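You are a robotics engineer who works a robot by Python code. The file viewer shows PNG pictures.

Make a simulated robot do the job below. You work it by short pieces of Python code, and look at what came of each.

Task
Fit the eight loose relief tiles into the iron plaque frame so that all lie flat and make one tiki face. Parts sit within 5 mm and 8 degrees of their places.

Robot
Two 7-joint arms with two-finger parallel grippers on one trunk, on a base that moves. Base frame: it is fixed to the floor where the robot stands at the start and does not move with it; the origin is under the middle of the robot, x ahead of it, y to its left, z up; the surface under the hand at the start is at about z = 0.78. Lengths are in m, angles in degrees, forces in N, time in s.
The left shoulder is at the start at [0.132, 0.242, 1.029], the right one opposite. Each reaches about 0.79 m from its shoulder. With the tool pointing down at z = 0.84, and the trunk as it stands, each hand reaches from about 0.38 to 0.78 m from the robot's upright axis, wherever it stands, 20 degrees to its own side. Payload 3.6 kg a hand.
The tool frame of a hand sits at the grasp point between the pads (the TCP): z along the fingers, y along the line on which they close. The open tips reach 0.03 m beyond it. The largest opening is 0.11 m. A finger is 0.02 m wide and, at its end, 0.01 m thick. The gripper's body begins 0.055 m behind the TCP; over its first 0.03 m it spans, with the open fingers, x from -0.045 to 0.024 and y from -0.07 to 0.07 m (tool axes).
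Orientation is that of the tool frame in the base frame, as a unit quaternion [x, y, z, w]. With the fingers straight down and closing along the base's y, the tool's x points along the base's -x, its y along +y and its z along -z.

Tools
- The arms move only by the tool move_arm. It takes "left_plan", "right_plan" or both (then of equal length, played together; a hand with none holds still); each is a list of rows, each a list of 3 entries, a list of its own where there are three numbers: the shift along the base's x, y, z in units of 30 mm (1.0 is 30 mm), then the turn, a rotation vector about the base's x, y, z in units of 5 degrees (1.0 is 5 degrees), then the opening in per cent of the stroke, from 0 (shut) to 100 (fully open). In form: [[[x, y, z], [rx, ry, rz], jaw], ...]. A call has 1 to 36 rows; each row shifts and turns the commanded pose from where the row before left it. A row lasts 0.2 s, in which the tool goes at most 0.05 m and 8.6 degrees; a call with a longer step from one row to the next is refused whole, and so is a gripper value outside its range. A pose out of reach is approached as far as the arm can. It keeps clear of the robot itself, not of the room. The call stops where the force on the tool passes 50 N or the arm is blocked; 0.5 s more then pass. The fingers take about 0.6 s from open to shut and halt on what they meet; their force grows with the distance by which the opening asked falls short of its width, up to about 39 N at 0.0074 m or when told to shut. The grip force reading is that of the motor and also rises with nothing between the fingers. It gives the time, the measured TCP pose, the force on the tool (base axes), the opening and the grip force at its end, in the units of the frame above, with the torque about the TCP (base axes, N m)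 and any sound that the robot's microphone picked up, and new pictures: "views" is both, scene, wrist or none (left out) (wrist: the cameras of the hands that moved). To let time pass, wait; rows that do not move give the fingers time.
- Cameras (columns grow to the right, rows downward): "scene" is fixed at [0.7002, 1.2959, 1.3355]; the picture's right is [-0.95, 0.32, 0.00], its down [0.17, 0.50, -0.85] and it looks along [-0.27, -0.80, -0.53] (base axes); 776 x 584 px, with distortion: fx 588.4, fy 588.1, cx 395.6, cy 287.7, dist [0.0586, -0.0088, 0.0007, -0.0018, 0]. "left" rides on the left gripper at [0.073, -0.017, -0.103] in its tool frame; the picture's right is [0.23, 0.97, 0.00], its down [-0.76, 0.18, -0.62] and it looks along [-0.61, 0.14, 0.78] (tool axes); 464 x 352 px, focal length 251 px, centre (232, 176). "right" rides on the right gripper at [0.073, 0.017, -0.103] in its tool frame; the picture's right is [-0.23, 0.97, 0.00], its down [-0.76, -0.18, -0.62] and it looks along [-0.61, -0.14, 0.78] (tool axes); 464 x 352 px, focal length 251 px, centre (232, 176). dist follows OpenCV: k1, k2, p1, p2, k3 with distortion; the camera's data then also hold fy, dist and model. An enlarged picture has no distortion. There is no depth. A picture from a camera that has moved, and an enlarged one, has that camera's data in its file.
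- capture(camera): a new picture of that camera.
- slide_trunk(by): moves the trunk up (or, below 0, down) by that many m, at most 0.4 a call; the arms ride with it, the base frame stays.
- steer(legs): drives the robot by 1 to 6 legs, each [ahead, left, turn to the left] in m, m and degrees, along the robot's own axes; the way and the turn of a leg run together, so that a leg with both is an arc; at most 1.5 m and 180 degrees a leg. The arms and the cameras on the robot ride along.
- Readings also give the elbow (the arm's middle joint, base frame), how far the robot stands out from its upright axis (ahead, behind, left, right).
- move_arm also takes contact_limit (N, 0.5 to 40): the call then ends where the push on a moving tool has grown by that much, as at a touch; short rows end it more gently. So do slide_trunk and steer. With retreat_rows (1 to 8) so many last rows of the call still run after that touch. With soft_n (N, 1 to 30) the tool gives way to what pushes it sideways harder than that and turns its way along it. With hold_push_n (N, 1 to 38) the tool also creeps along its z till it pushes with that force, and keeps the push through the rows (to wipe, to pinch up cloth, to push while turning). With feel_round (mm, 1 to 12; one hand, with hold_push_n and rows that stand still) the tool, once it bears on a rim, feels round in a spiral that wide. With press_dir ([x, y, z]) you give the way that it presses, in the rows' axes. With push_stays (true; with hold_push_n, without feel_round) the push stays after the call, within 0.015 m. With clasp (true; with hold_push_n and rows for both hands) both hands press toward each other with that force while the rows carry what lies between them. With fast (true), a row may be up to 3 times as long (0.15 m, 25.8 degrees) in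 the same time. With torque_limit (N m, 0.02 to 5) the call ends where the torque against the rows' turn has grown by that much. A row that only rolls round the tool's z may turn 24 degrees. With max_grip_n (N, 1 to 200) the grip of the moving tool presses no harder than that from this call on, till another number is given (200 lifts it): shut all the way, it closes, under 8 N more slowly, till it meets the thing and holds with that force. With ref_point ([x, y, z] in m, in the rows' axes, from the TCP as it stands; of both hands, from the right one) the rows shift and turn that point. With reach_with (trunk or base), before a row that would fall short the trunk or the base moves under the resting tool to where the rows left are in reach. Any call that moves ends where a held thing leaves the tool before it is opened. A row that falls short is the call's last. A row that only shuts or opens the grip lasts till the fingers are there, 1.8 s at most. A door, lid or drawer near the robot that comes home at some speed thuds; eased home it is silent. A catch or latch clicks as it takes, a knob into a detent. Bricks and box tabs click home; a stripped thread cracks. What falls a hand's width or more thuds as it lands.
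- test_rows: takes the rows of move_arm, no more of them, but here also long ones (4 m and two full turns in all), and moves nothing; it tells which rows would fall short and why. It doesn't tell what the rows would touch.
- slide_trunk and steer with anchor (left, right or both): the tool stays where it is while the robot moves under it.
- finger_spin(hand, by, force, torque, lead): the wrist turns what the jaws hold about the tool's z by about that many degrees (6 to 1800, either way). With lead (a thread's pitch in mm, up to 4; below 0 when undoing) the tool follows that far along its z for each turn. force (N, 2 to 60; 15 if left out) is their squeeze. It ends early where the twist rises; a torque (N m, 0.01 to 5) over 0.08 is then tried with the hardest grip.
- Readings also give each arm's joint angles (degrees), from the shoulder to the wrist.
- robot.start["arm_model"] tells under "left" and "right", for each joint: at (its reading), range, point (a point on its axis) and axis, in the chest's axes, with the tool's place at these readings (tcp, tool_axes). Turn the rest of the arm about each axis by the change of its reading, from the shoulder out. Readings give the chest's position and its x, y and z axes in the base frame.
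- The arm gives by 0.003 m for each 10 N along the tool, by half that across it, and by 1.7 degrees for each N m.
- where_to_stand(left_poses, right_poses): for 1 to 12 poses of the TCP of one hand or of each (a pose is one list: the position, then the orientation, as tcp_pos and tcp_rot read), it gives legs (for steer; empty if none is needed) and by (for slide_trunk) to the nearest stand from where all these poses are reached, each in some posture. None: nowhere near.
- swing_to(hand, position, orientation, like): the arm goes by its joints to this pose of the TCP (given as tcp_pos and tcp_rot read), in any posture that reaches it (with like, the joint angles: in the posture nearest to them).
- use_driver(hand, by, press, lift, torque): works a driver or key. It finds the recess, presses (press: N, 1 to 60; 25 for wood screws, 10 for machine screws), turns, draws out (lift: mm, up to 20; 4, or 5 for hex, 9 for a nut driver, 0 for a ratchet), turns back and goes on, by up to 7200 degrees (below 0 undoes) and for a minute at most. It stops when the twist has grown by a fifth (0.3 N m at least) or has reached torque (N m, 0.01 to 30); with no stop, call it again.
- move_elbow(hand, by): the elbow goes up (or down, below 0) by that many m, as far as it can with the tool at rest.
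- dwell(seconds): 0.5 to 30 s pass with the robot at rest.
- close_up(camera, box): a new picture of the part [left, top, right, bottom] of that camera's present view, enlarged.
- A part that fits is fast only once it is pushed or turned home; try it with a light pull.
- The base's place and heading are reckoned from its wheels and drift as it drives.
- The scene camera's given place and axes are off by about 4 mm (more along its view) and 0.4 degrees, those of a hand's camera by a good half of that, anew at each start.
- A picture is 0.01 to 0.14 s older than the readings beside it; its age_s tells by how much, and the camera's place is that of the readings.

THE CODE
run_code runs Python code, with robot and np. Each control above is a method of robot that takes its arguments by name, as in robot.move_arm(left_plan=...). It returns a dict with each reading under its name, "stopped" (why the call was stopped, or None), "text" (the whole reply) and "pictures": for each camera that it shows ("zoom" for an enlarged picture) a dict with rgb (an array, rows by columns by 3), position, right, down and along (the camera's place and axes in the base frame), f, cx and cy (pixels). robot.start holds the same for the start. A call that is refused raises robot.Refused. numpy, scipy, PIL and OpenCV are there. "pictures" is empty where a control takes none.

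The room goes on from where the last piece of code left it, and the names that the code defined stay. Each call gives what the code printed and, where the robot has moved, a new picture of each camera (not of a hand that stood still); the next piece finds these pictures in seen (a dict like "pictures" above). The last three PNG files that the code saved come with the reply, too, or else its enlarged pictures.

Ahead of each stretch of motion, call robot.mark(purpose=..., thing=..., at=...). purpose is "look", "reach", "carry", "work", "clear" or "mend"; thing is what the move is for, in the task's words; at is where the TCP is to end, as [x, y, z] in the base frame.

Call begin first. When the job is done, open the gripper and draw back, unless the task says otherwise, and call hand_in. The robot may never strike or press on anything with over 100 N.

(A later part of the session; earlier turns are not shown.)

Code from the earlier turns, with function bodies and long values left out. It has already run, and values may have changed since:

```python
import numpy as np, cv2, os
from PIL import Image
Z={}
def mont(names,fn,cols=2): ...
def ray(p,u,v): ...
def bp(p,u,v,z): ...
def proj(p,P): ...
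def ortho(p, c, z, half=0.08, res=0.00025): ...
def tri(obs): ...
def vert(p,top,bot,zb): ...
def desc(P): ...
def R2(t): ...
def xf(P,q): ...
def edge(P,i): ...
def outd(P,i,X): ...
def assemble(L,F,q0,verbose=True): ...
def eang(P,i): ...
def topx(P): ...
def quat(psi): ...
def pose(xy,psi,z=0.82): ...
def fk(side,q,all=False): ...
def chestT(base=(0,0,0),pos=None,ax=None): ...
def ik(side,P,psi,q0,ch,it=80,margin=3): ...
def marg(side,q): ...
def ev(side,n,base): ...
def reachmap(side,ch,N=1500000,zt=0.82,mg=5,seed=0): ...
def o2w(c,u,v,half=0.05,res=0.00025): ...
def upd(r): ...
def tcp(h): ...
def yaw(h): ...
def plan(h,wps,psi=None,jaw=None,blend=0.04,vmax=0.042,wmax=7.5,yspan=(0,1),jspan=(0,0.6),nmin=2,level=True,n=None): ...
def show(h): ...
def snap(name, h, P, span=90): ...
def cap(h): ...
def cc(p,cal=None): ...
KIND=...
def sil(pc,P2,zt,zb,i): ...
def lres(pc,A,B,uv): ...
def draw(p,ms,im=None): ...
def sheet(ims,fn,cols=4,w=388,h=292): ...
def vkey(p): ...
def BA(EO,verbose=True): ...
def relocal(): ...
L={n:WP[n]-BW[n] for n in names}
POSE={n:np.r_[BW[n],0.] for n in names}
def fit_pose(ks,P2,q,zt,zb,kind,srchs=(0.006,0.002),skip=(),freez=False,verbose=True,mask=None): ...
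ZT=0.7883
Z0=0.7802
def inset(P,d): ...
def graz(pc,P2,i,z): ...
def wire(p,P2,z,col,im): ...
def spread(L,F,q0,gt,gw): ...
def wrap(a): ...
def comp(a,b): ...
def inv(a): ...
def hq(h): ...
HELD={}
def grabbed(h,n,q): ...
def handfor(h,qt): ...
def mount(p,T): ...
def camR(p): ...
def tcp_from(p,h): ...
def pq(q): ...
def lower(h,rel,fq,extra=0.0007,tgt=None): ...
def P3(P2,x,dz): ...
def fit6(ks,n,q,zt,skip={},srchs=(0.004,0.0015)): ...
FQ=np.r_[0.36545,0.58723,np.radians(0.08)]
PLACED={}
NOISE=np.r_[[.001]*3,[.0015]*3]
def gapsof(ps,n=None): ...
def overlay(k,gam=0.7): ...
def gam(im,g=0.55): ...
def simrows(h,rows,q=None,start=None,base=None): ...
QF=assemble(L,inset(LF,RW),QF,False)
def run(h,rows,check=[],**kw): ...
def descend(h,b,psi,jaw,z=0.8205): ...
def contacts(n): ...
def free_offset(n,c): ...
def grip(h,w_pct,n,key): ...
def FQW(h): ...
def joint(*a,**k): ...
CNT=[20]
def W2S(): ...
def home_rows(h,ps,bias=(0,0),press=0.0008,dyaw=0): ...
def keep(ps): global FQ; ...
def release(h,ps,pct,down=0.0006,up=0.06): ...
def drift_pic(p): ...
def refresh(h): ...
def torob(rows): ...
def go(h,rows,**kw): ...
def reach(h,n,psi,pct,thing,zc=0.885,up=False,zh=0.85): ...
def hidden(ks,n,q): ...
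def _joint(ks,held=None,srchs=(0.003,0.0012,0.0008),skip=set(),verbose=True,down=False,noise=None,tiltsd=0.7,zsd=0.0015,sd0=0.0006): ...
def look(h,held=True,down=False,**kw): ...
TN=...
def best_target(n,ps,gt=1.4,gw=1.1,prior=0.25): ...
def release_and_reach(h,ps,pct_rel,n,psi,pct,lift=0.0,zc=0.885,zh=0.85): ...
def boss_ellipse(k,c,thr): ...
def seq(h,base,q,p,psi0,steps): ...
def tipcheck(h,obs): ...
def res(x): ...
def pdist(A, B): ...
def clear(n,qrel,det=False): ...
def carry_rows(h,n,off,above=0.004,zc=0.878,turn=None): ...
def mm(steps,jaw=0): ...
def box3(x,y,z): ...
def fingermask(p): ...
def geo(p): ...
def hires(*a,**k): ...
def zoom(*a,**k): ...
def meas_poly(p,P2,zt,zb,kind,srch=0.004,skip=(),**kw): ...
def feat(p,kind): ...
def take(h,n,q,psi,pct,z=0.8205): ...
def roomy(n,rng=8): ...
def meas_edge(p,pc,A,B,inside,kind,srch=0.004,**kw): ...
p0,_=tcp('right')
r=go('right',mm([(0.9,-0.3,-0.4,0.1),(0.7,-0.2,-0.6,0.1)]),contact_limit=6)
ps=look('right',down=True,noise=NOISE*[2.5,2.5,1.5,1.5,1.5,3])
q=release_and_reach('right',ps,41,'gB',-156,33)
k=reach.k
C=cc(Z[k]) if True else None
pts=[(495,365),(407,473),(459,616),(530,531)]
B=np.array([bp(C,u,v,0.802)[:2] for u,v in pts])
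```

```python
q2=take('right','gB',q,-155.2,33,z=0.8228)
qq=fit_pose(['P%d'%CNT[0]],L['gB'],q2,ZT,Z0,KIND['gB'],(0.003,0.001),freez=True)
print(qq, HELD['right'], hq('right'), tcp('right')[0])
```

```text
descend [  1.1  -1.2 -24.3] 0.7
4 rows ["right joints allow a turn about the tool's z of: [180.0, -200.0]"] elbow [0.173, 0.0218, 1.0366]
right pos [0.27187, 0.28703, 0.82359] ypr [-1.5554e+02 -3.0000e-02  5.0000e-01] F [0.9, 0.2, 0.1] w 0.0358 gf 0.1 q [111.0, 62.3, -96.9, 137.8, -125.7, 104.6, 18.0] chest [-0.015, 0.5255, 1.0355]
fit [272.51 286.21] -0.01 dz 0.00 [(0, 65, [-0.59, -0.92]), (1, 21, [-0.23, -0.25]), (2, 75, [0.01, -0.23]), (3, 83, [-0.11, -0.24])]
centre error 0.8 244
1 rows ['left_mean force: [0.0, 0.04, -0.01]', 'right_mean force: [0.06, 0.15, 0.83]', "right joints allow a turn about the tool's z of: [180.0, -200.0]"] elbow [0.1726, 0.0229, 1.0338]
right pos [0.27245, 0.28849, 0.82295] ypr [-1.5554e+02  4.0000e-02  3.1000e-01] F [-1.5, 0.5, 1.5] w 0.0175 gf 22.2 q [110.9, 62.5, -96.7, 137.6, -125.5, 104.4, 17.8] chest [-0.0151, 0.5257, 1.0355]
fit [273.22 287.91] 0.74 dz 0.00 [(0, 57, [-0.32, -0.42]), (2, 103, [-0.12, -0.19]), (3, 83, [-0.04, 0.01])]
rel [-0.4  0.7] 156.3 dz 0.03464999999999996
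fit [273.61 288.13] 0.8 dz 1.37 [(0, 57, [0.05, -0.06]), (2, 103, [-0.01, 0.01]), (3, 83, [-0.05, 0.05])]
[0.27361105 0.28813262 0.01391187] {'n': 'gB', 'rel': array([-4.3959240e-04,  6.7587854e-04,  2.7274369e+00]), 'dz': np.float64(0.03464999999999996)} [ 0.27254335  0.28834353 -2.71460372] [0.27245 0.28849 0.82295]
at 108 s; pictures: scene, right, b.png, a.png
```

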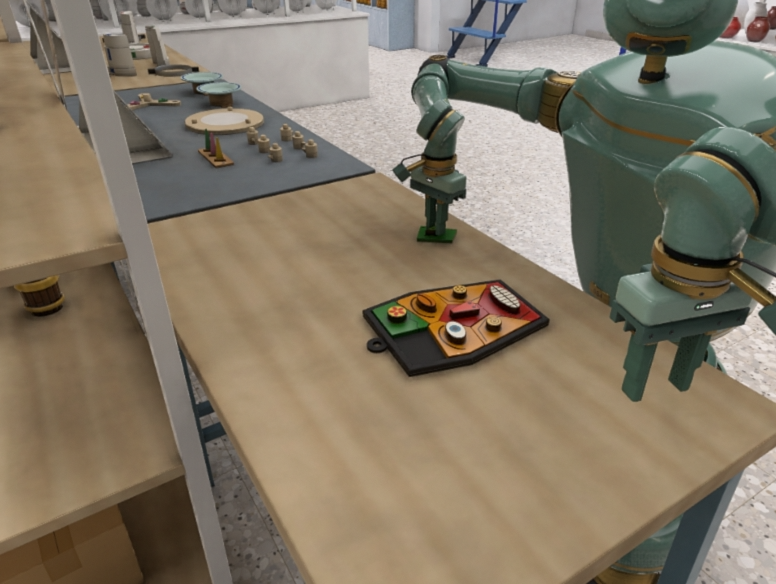

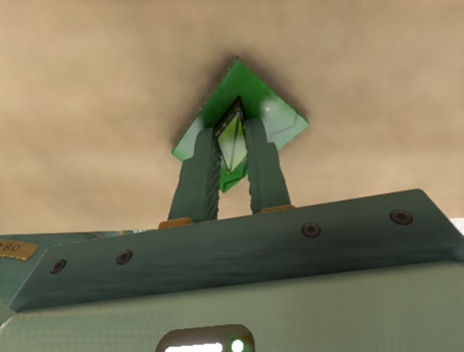

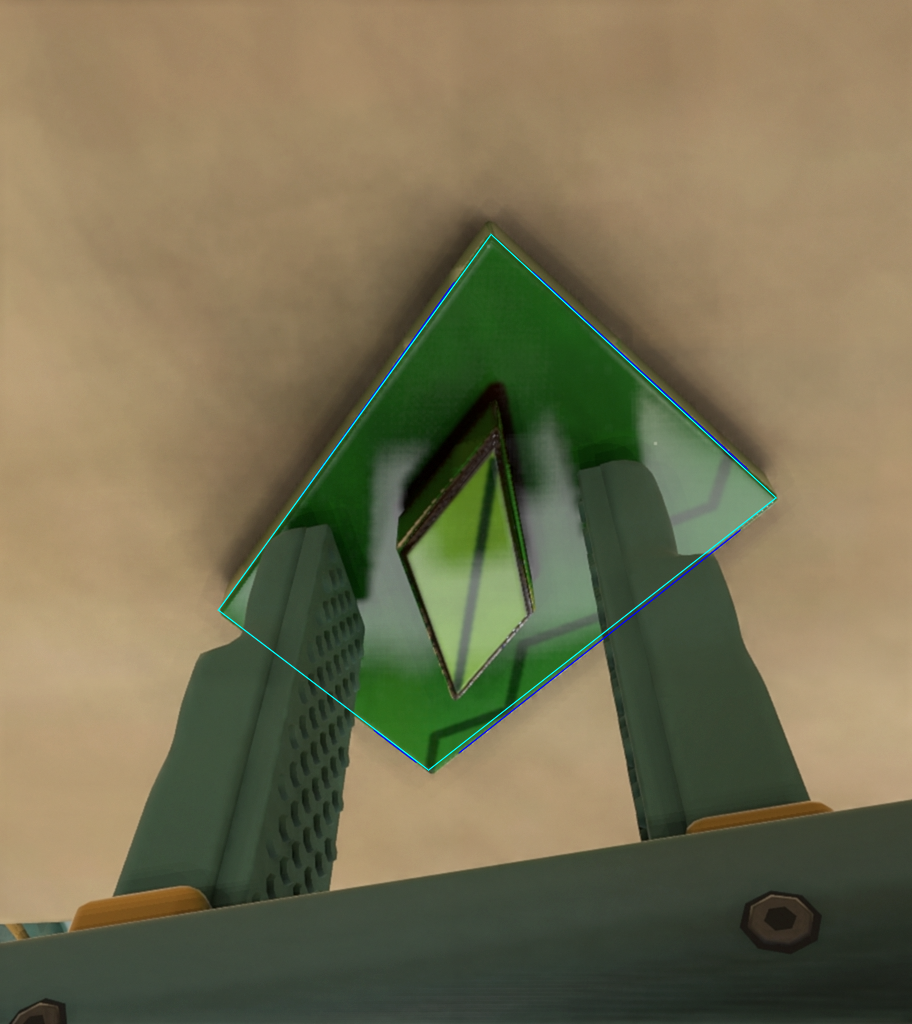

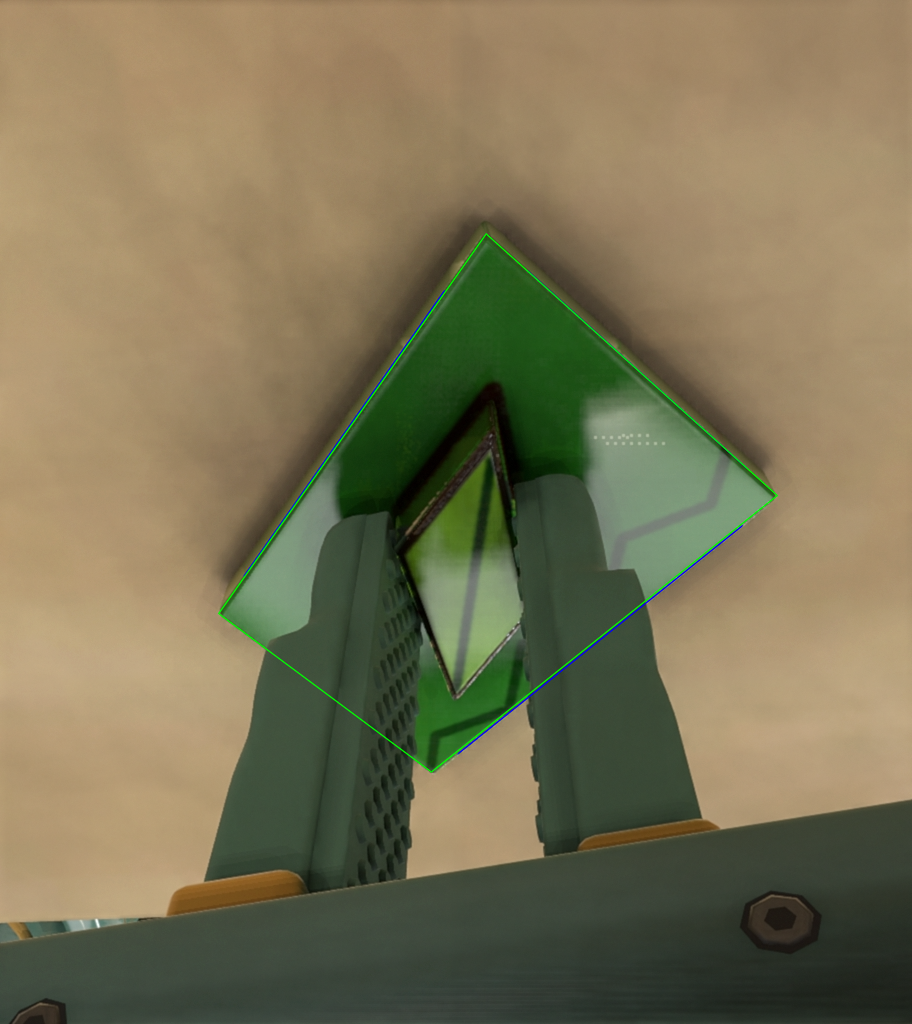

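```python
HELD['right']['rel']=comp(inv(hq('right')),qq); HELD['right']['dz']=0.0333
zoom('Ta','scene',[352,270,512,390],False); zoom('Tb','scene',[430,262,558,358],False); zoom('Tc','scene',[356,284,484,380],False)
pz=joint(['Ta','Tb','Tc'],None); gapsof(pz)
Image.fromarray(overlay('Tc')).save('a.png')
roomy('gB',2)
print(np.degrees(QF['gB'][2]), handfor('right',comp(FQ,QF['gB'])))
```

```text
edges 104 rms 0.27 big: Ta/cheekB1:0.4,1.0 Ta/cheekB2:0.9,0.3 Ta/cheekA0:-0.7,-0.7 Ta/eyeA4:-0.4,-0.5 Ta/eyeB1:0.3,0.5 Ta/gA3:-0.5,-0.5 Ta/gA4:-0.5,-0.5 Tb/mouth1:-0.5,-0.5 Tb/cheekB2:0.6,0.5 Tb/cheekA0:-0.4,-0.7 Tc/cheekB1:0.8,-0.1 Tc/cheekB2:0.6,0.5 Tc/eyeB1:0.2,0.5 Tc/gA3:-0.5,-0.5 Tc/gA4:-0.5,-0.4
frame (array([365.48, 587.32]), np.float64(0.09))
mouth off nominal [-1.06 -0.88] 0.43
cheekB off nominal [-1.81 -0.9 ] -0.1
cheekA off nominal [-2.28 -0.61] 0.49
nose off nominal [-1.97 -1.22] 0.37
eyeA off nominal [-2.81 -0.85] 0.34
eyeB off nominal [-1.82 -0.62] -0.89
gA off nominal [-1.67 -1.35] -0.22
gaps mouth0-F:[ 0.5 -0.5] mouth1-F:[2.1 1.8] mouth5-F:[0.5 0.4] mouth2-cheekA:[1.3 1.2] mouth3-nose:[0.8 0.6] mouth4-cheekB:[1.1 0.8] nose2-cheekA:[2.4 2.6] nose3-eyeA:[1.7 1.3] nose4-eyeB:[2.1 1. ] nose0-cheekB:[1.5 1.3] cheekA0-F:[1.9 0.9] cheekA1-eyeA:[1.4 1.2] cheekB0-F:[0.1 0.5] cheekB3-eyeB:[1.7 1.4] eyeA4-F:[1.2 1.1] eyeA5-F:[2.  1.9] eyeA0-gA:[2.9 2.5] eyeA1-eyeB:[1.8 1.3] eyeB2-gA:[0.9 2.2] eyeB3-F:[0.6 1. ] eyeB4-F:[0.3 0.7] gA3-F:[2.7 3.2] gA4-F:[0.5 0.5]
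-3.0 -4.0 -0.94 {'F4': 4.0, 'F5': 5.3, 'eyeA': -0.4, 'eyeB': 6.8, 'gA': -0.9}
-2.5 -4.0 -0.44 {'F4': 3.5, 'F5': 5.3, 'eyeA': -0.4, 'eyeB': 7.1, 'gA': -0.4}
-2.0 -3.5 0.02 {'F4': 3.0, 'F5': 4.7, 'eyeA': 0.1, 'eyeB': 7.8, 'gA': 0.0}
-1.5 -3.0 0.49 {'F4': 2.5, 'F5': 4.1, 'eyeA': 0.6, 'gA': 0.5}
-1.0 -2.5 0.95 {'F4': 2.0, 'F5': 3.6, 'eyeA': 1.1, 'gA': 0.9}
-0.5 -2.0 1.41 {'F4': 1.5, 'F5': 3.0, 'eyeA': 1.6, 'gA': 1.4}
0.0 -2.5 0.98 {'F4': 1.0, 'F5': 3.5, 'eyeA': 1.1, 'gA': 1.9}
0.5 -3.0 0.5 {'F4': 0.5, 'F5': 3.9, 'eyeA': 0.6, 'gA': 2.5}
1.0 -3.5 0.02 {'F4': 0.0, 'F5': 4.3, 'eyeA': 0.1, 'gA': 3.0}
1.5 -4.0 -0.45 {'F4': -0.5, 'F5': 4.8, 'eyeA': -0.4, 'gA': 3.5}
-57.10923740995384 (array([0.44243373, 0.6375857 ]), np.float64(-213.33349137727018))
at 108 s; pictures: a.png
```

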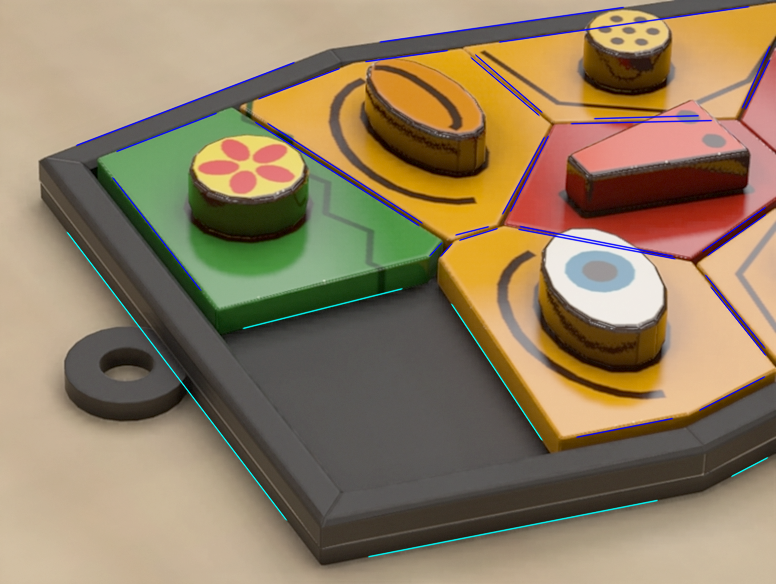

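```python
PLACED['gA']=0.5*(PLACED['gA']+pz['gA'][:3])
rows,at,ps_=carry_rows('right','gB',[-0.0013,-0.0007],above=0.0125,turn=-57)
print(len(rows),at,ps_)
robot.mark(purpose='carry',thing=TN['gB'],at=[at[0],at[1],at[2]-0.0125])
r=run('right',rows,check=mm([(0,0,-13)]))
ps=look('right')
```

```text
17 [0.4411350530515896, 0.636883242395745, 0.8398] -213.33349137727018
every row is in reach (array([ 106.,  -13.,  -90.,   53., -127.,  109.,   65.]), np.float64(0.0), array([0.3  , 0.384, 1.02 ]), np.float64(1.02))
17 rows ["right joints allow a turn about the tool's z of: [120.0, -240.0]"] elbow [0.3002, 0.3903, 1.0308]
right pos [0.44285, 0.63536, 0.84096] ypr [1.4689e+02 3.0000e-02 3.0000e-02] F [-0.9, 0.7, -1.1] w 0.0174 gf 22.0 q [108.2, -14.0, -89.5, 51.7, -125.8, 109.9, 63.2] chest [-0.0149, 0.5258, 1.0355]
H54 cam shift (world) [ 0.31  0.82 -0.83] [-0.01 -0.06  0.02]
edges 77 rms 0.28 big: H54/F5:0.6,0.4 H54/cheekB2:-0.4,-0.5 H54/gA3:-0.4,-0.5 S54a/cheekB1:0.0,1.0 S54a/cheekB2:0.8,0.2 S54a/cheekA0:-0.5,-0.6 S54a/nose0:-0.2,0.6 S54a/nose2:-0.3,-0.5 S54a/eyeA4:-0.4,-0.6 S54a/eyeA5:-0.4,-0.5 S54a/gA3:-0.5,-0.3 S54a/gA4:-0.7,-0.6 S54b/mouth1:-0.5,-0.5 S54b/cheekB2:0.6,0.5 S54b/cheekA0:-0.3,-0.6 S54b/nose2:-0.3,-0.5 S54b/eyeA4:-0.4,-0.5 S54b/eyeA5:-0.4,-0.5
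held edges H54/0:0.2,0.0 H54/2:-0.2,-0.1 S54a/0:-0.0,-0.1 S54a/1:-0.1,0.1 S54a/2:-0.3,0.1 S54b/0:-0.1,-0.1 S54b/1:-0.1,0.0
frame (array([365.4 , 587.33]), np.float64(0.06))
mouth off nominal [-1.1  -1.14] 0.5
cheekB off nominal [-1.52 -0.89] 0.05
cheekA off nominal [-2.28 -0.47] 0.57
nose off nominal [-1.46 -1.33] 0.3
eyeA off nominal [-2.87 -1.09] 0.25
eyeB off nominal [-1.93 -0.36] -0.58
gA off nominal [-1.36 -0.92] -0.06
gB off nominal [1.78 3.16] 0.21 ztop 808.7 tilt [ 0.4  -0.15]
gaps mouth0-F:[ 0.5 -0.6] mouth1-F:[2.3 2. ] mouth5-F:[0.3 0.2] mouth2-cheekA:[1.6 1.5] mouth3-nose:[1.3 1.1] mouth4-cheekB:[1.1 1. ] nose2-cheekA:[2.8 3.1] nose3-eyeA:[1.2 0.8] nose4-eyeB:[1.2 0.4] nose0-cheekB:[1.4 1.4] cheekA0-F:[1.8 0.7] cheekA1-eyeA:[1.4 1.1] cheekB0-F:[0.3 0.4] cheekB3-eyeB:[1.3 1.2] eyeA4-F:[1.4 1.3] eyeA5-F:[2.3 2.1] eyeA6-gB:[6.7 6.4] eyeA0-gA:[2.6 2.2] eyeA1-eyeB:[1.1 0.8] eyeB2-gA:[1.4 2.5] eyeB3-F:[1.1 1.2] eyeB4-F:[0.6 0.8] gA2-gB:[5.4 5.9] gA3-F:[2.4 2.8] gA4-F:[0.9 0.8] gB1-F:[-1.7 -2. ] gB2-F:[-0.6 -0.9]
at 112 s; pictures: scene, right, a.png, b.png
```

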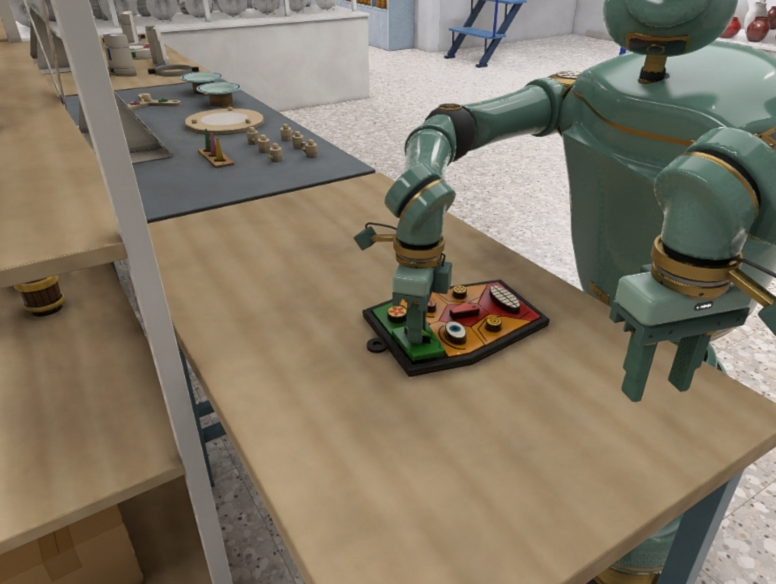

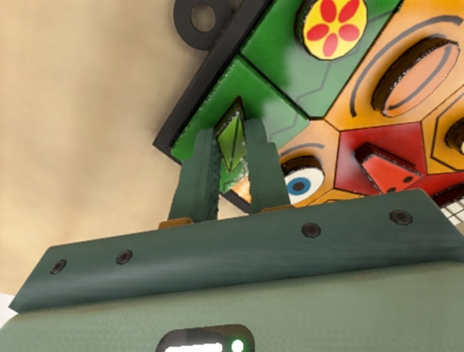

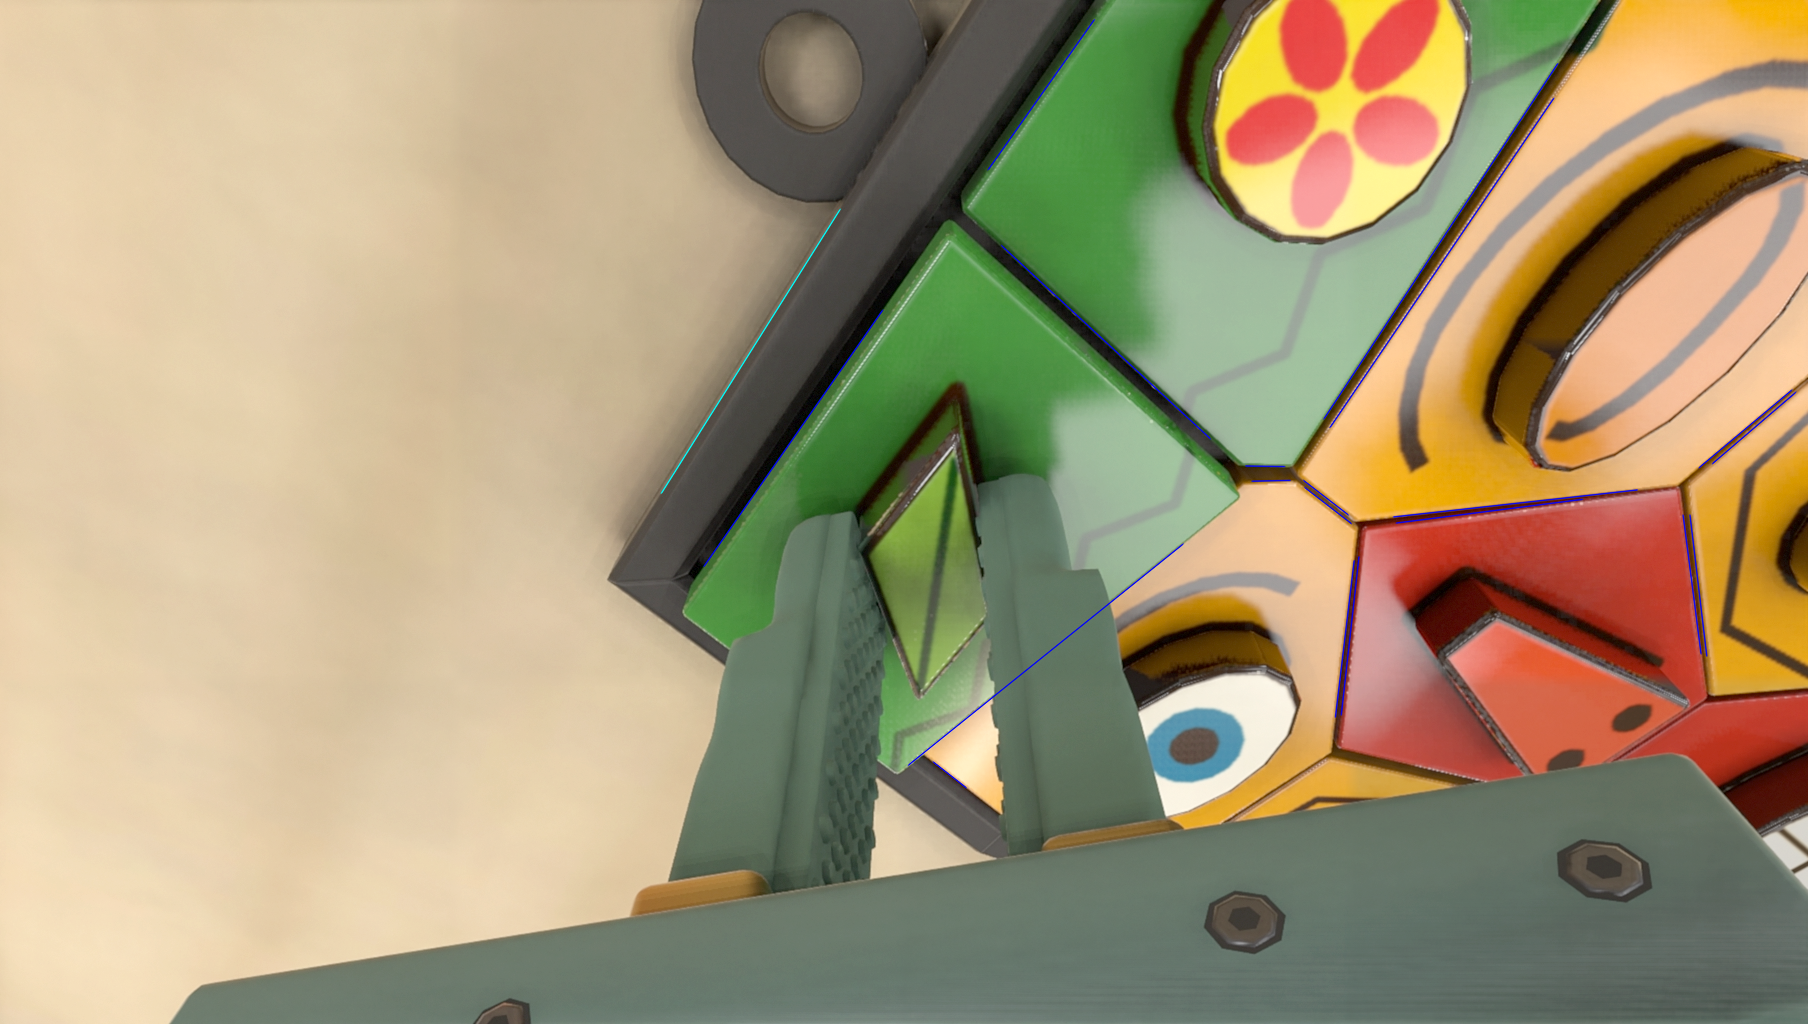

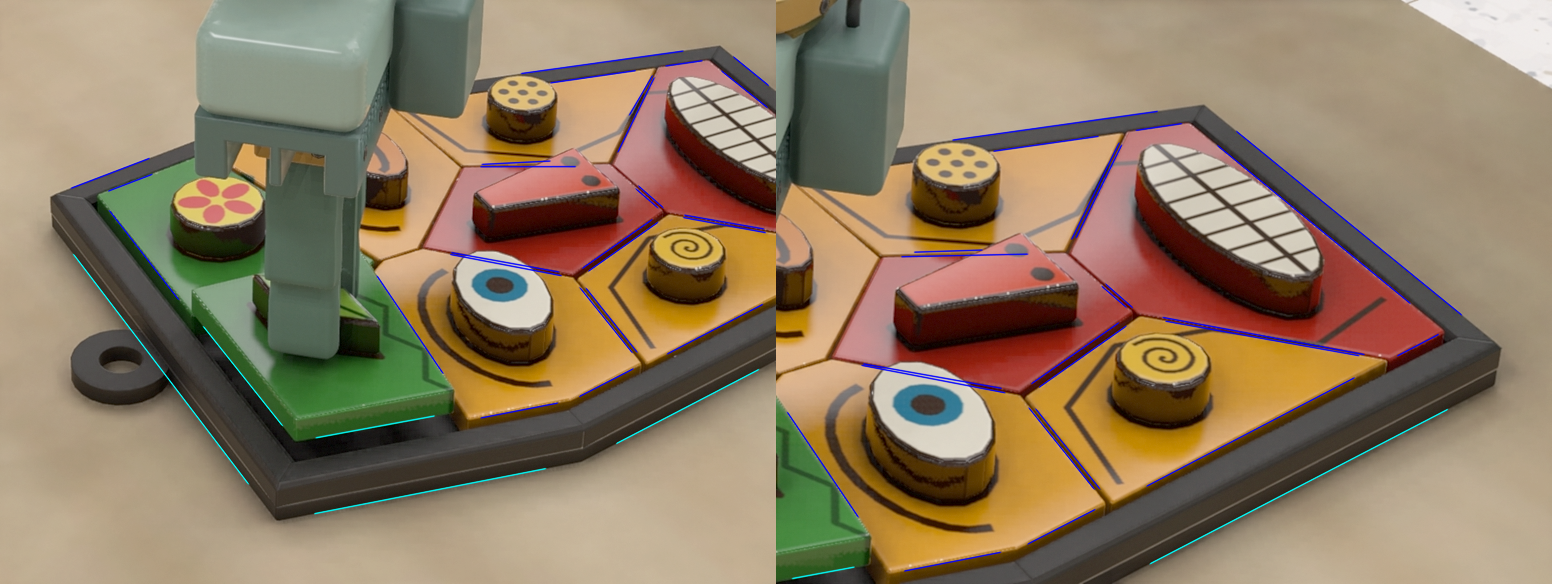

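```python
keep(ps)
r=go('right',mm([(-1.6,-2.0,-2.4,-0.1),(-1.3,-1.7,-2.4,-0.1)]))
ps=look('right')
```

```text
2 rows ["right joints allow a turn about the tool's z of: [120.0, -240.0]"] elbow [0.301, 0.3825, 1.0269]
right pos [0.43875, 0.6332, 0.83844] ypr [ 1.4669e+02  1.1000e-01 -2.5000e-01] F [1.6, 5.1, 2.2] w 0.0174 gf 22.6 q [107.7, -12.6, -89.4, 54.6, -126.2, 109.5, 65.2] chest [-0.0148, 0.5281, 1.0362]
H55 cam shift (world) [ 0.87  1.09 -1.15] [ 0.02 -0.03  0.02]
edges 75 rms 0.25 big: H55/cheekB2:-0.5,-0.6 S55a/cheekB1:-0.0,1.0 S55a/cheekB2:0.8,0.3 S55a/cheekA0:-0.5,-0.6 S55a/nose0:-0.2,0.5 S55a/eyeA4:-0.4,-0.5 S55a/eyeA5:-0.4,-0.5 S55b/mouth1:-0.5,-0.5 S55b/cheekB2:0.6,0.6 S55b/cheekA0:-0.3,-0.6 S55b/nose2:-0.3,-0.5 S55b/eyeA4:-0.4,-0.5
held edges H55/0:0.1,-0.1 H55/2:-0.1,0.0 S55a/0:-0.0,-0.1 S55a/1:-0.1,0.2 S55a/2:-0.2,0.0 S55b/0:-0.0,-0.1 S55b/1:-0.1,-0.0
frame (array([365.41, 587.34]), np.float64(0.07))
mouth off nominal [-1.09 -1.14] 0.49
cheekB off nominal [-1.46 -0.85] 0.1
cheekA off nominal [-2.28 -0.47] 0.56
nose off nominal [-1.44 -1.27] 0.35
eyeA off nominal [-2.89 -0.98] 0.29
eyeB off nominal [-1.97 -0.19] -0.43
gA off nominal [-0.93 -1.94] 0.04
gB off nominal [-1.57  1.14] 0.02 ztop 805.8 tilt [ 0.49 -0.34]
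gaps mouth0-F:[ 0.5 -0.6] mouth1-F:[2.4 2. ] mouth5-F:[0.3 0.2] mouth2-cheekA:[1.6 1.5] mouth3-nose:[1.4 1.1] mouth4-cheekB:[1.1 1.1] nose2-cheekA:[2.8 3. ] nose3-eyeA:[1.2 0.9] nose4-eyeB:[1.  0.3] nose0-cheekB:[1.4 1.4] cheekA0-F:[1.8 0.7] cheekA1-eyeA:[1.4 1.1] cheekB0-F:[0.3 0.4] cheekB3-eyeB:[1.2 1.2] eyeA4-F:[1.3 1.2] eyeA5-F:[2.2 2. ] eyeA6-gB:[3.5 2.9] eyeA0-gA:[3.8 3.4] eyeA1-eyeB:[1.  0.7] eyeB2-gA:[1.4 2.4] eyeB3-F:[1.3 1.4] eyeB4-F:[0.8 1. ] gA2-gB:[4.8 5. ] gA3-F:[2.2 2.4] gA4-F:[-0.2 -0.3] gB1-F:[0.4 0.2] gB2-F:[2.8 2.8]
at 112 s; pictures: scene, right, a.png, b.png
```

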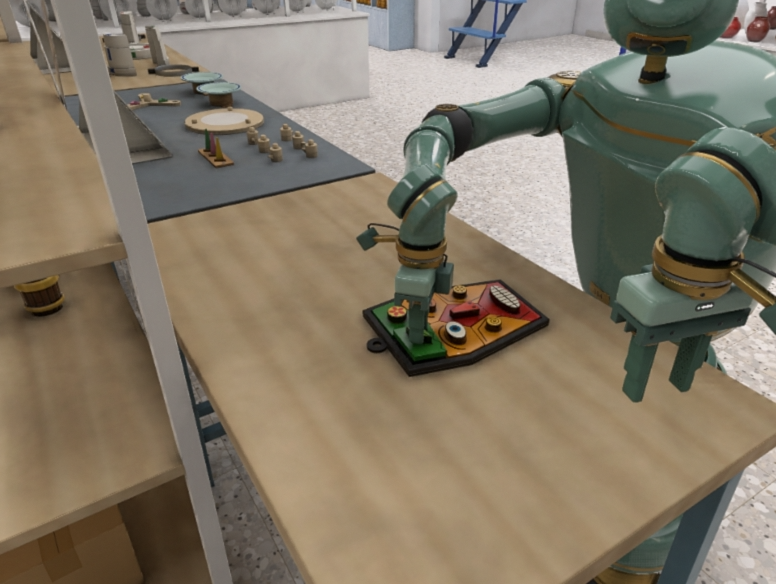

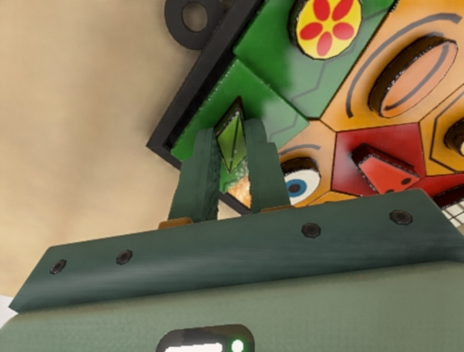

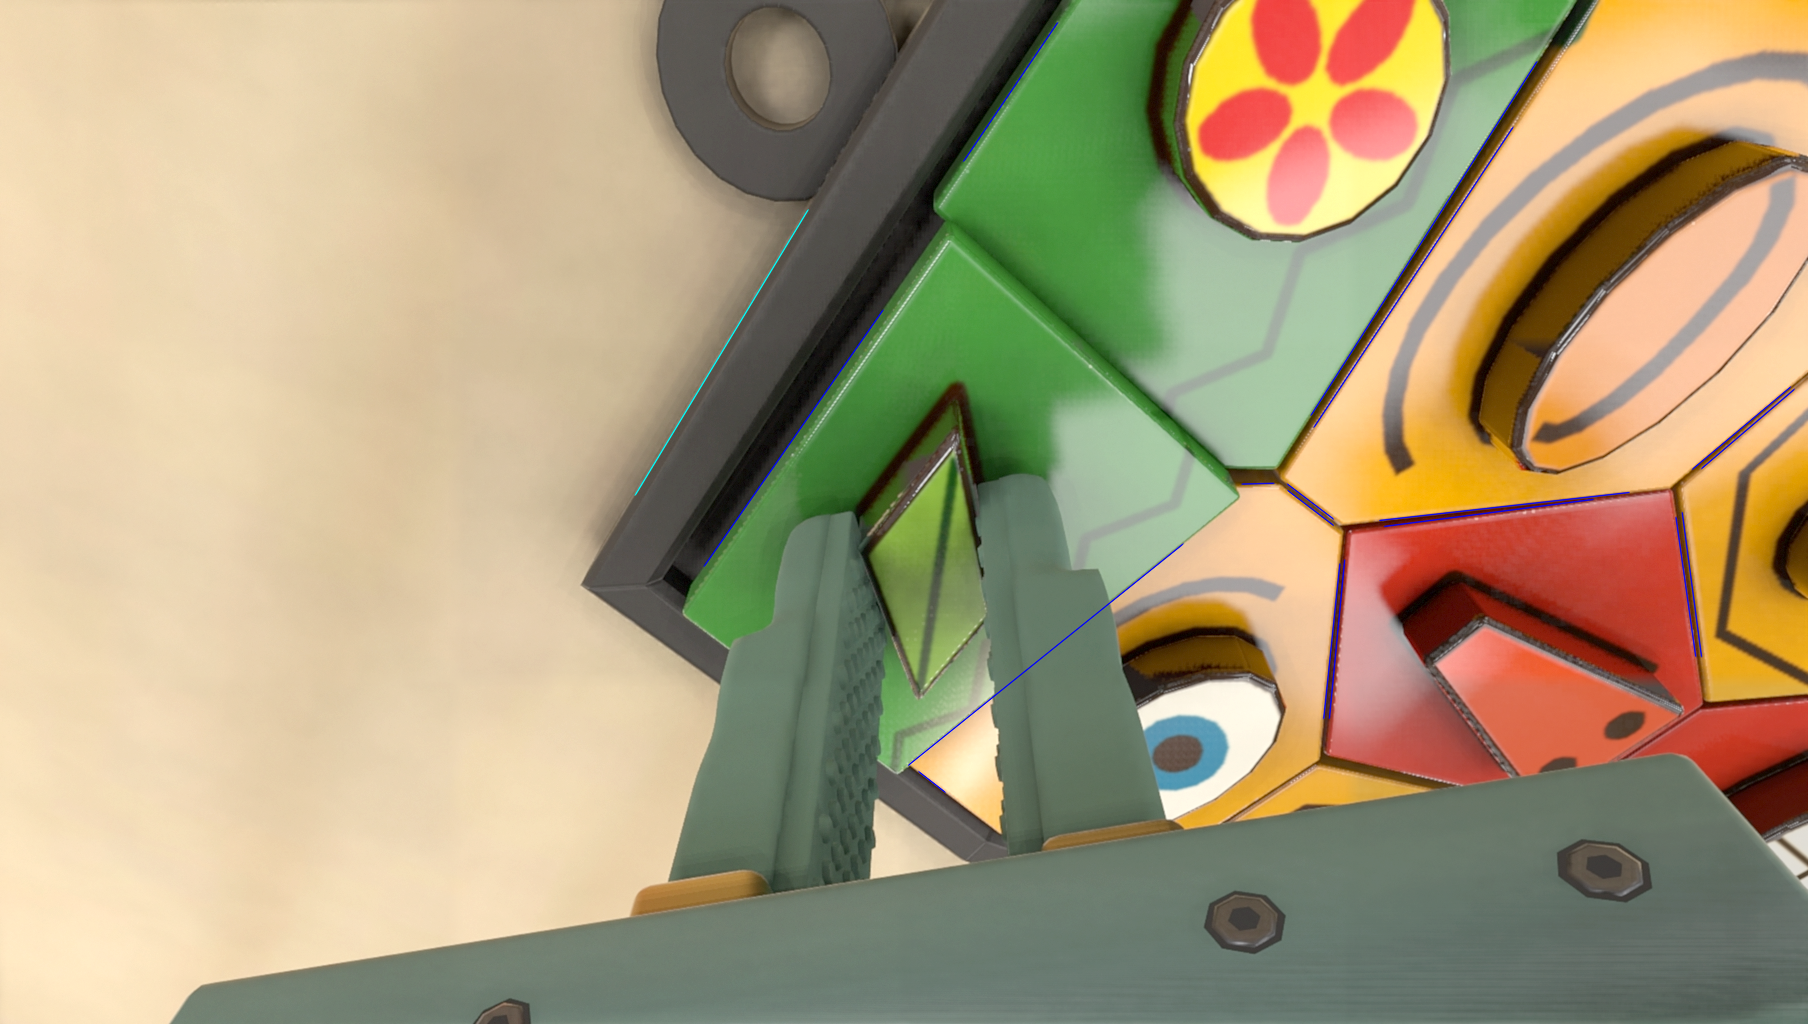

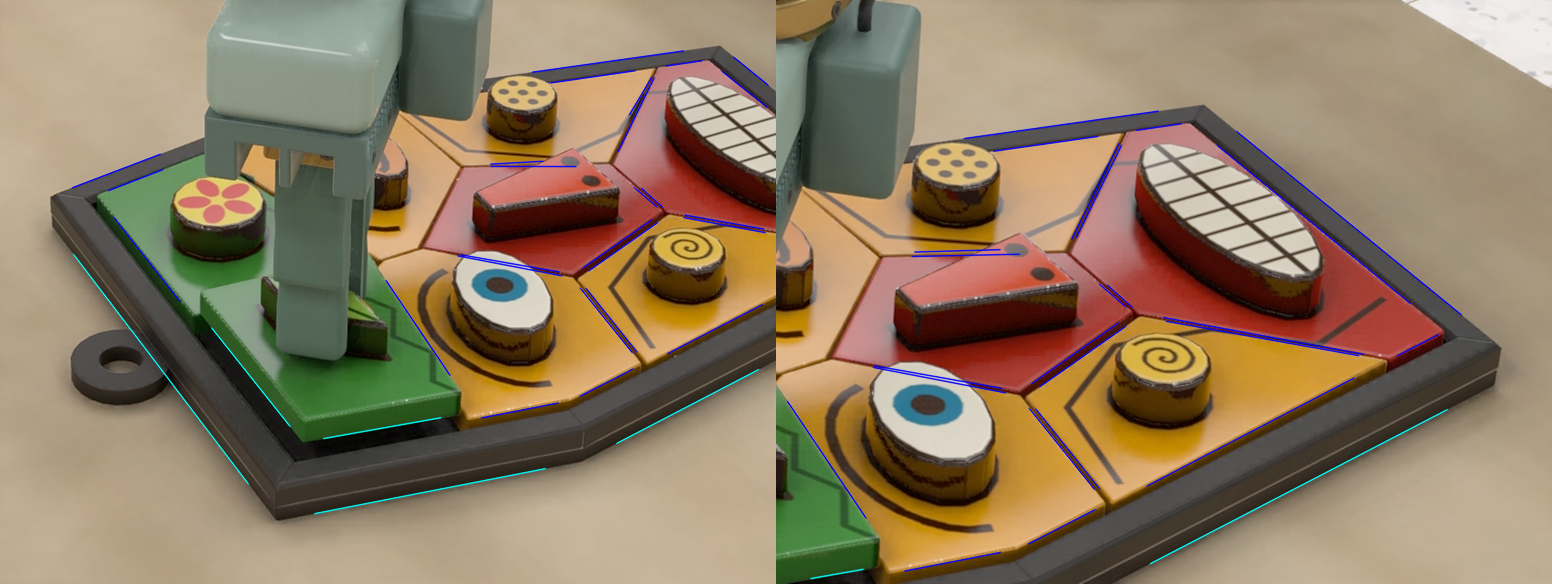

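```python
print(r['text'])
c=robot.capture(camera='scene'); print(c['text'][:1500])
```

```text
clock: 112.3
left_tcp_pos: [0.3044, 0.9529, 0.9596]
left_tcp_rot: [0.718, 0.696, -0.002, 0.0]
left_ft_force: [0.0, 0.8, -1.0]
left_wrist_torque: [0.01, -0.01, -0.02]
left_grip_width: 0.044
left_grip_force: 0.1
left_joint angles: [-13.7, 98.0, 50.7, 114.9, 151.8, -130.6, -12.4]
left_elbow: [0.0545, 1.0722, 1.0728]
right_tcp_pos: [0.4415, 0.6377, 0.8378]
right_tcp_rot: [0.958, -0.287, 0.001, -0.002]
right_ft_force: [1.6, 5.1, 2.2]
right_wrist_torque: [0.08, -0.08, 0.05]
right_grip_width: 0.0174
right_grip_force: 22.6
right_joint angles: [107.7, -12.6, -89.4, 54.6, -126.2, 109.5, 65.2]
right_elbow: [0.301, 0.3825, 1.0269]
right joints allow a turn about the tool's z of: [120.0, -240.0]
trunk travel left (down, up): [-0.15, 0.614]
robot x, y, heading: [-0.1283, 0.5285, -0.1]
stands out: [0.646, 0.275, 0.616, 0.305]
chest position: [-0.0148, 0.5281, 1.0362]
chest axes: [[0.9496, 0.0, -0.3135], [-0.0003, 1.0, -0.0008], [0.3135, 0.0008, 0.9496]]
taken
at 112 s; pictures: none, as the robot has not moved
```

```python
d=robot.dwell(seconds=0.5); print([l for l in d['text'].split('\n') if 'force' in l or 'tcp_pos' in l or 'chest pos' in l or 'elbow' in l or 'sound' in l])
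ps=look('right')
```

```text
['left_tcp_pos: [0.3046, 0.9526, 0.9595]', 'left_ft_force: [0.8, -0.5, 0.7]', 'left_mean force: [-0.13, 0.12, -0.25]', 'left_grip_force: 0.0', 'left_elbow: [0.0519, 1.0755, 1.0759]', 'right_tcp_pos: [0.4414, 0.6377, 0.8378]', 'right_ft_force: [0.5, 4.4, 3.1]', 'right_mean force: [0.94, 4.64, 3.42]', 'right_grip_force: 23.1', 'right_elbow: [0.301, 0.3825, 1.0269]', 'chest position: [-0.0147, 0.5279, 1.0361]']
H56 cam shift (world) [ 0.96  1.   -1.19] [ 0.01 -0.04  0.02]
edges 76 rms 0.26 big: H56/gA1:-0.4,-0.6 S56a/cheekB1:-0.1,1.0 S56a/cheekB2:0.9,0.3 S56a/cheekA0:-0.5,-0.7 S56a/nose2:-0.4,-0.5 S56a/eyeA4:-0.4,-0.6 S56a/eyeA5:-0.4,-0.5 S56b/mouth1:-0.5,-0.5 S56b/cheekB2:0.6,0.5 S56b/cheekA0:-0.3,-0.6 S56b/nose2:-0.4,-0.6 S56b/eyeA4:-0.4,-0.5 S56b/eyeA5:-0.4,-0.5
held edges H56/0:0.1,-0.0 H56/2:-0.1,-0.0 S56a/0:-0.0,-0.1 S56a/1:-0.1,0.2 S56a/2:-0.3,0.0 S56b/0:-0.1,-0.1 S56b/1:-0.1,-0.0
frame (array([365.41, 587.34]), np.float64(0.06))
mouth off nominal [-1.09 -1.14] 0.49
cheekB off nominal [-1.45 -0.87] 0.09
cheekA off nominal [-2.28 -0.47] 0.55
nose off nominal [-1.41 -1.35] 0.41
eyeA off nominal [-2.88 -1.04] 0.28
eyeB off nominal [-1.93 -0.27] -0.42
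gA off nominal [-1.03 -1.85] -0.04
gB off nominal [-1.63  1.11] 0.04 ztop 805.8 tilt [ 0.49 -0.34]
gaps mouth0-F:[ 0.5 -0.6] mouth1-F:[2.3 2. ] mouth5-F:[0.3 0.2] mouth2-cheekA:[1.6 1.5] mouth3-nose:[1.4 1.2] mouth4-cheekB:[1.2 1.1] nose2-cheekA:[2.9 3.1] nose3-eyeA:[1.3 0.8] nose4-eyeB:[1.1 0.3] nose0-cheekB:[1.4 1.3] cheekA0-F:[1.8 0.7] cheekA1-eyeA:[1.4 1.1] cheekB0-F:[0.3 0.4] cheekB3-eyeB:[1.3 1.2] eyeA4-F:[1.3 1.3] eyeA5-F:[2.2 2.1] eyeA6-gB:[3.4 2.8] eyeA0-gA:[3.6 3.2] eyeA1-eyeB:[1.1 0.8] eyeB2-gA:[1.4 2.3] eyeB3-F:[1.2 1.3] eyeB4-F:[0.7 0.9] gA2-gB:[4.7 5. ] gA3-F:[2.2 2.5] gA4-F:[-0.1 -0.2] gB1-F:[0.4 0.2] gB2-F:[2.9 2.9]
at 113 s; pictures: scene, a.png, b.png
```

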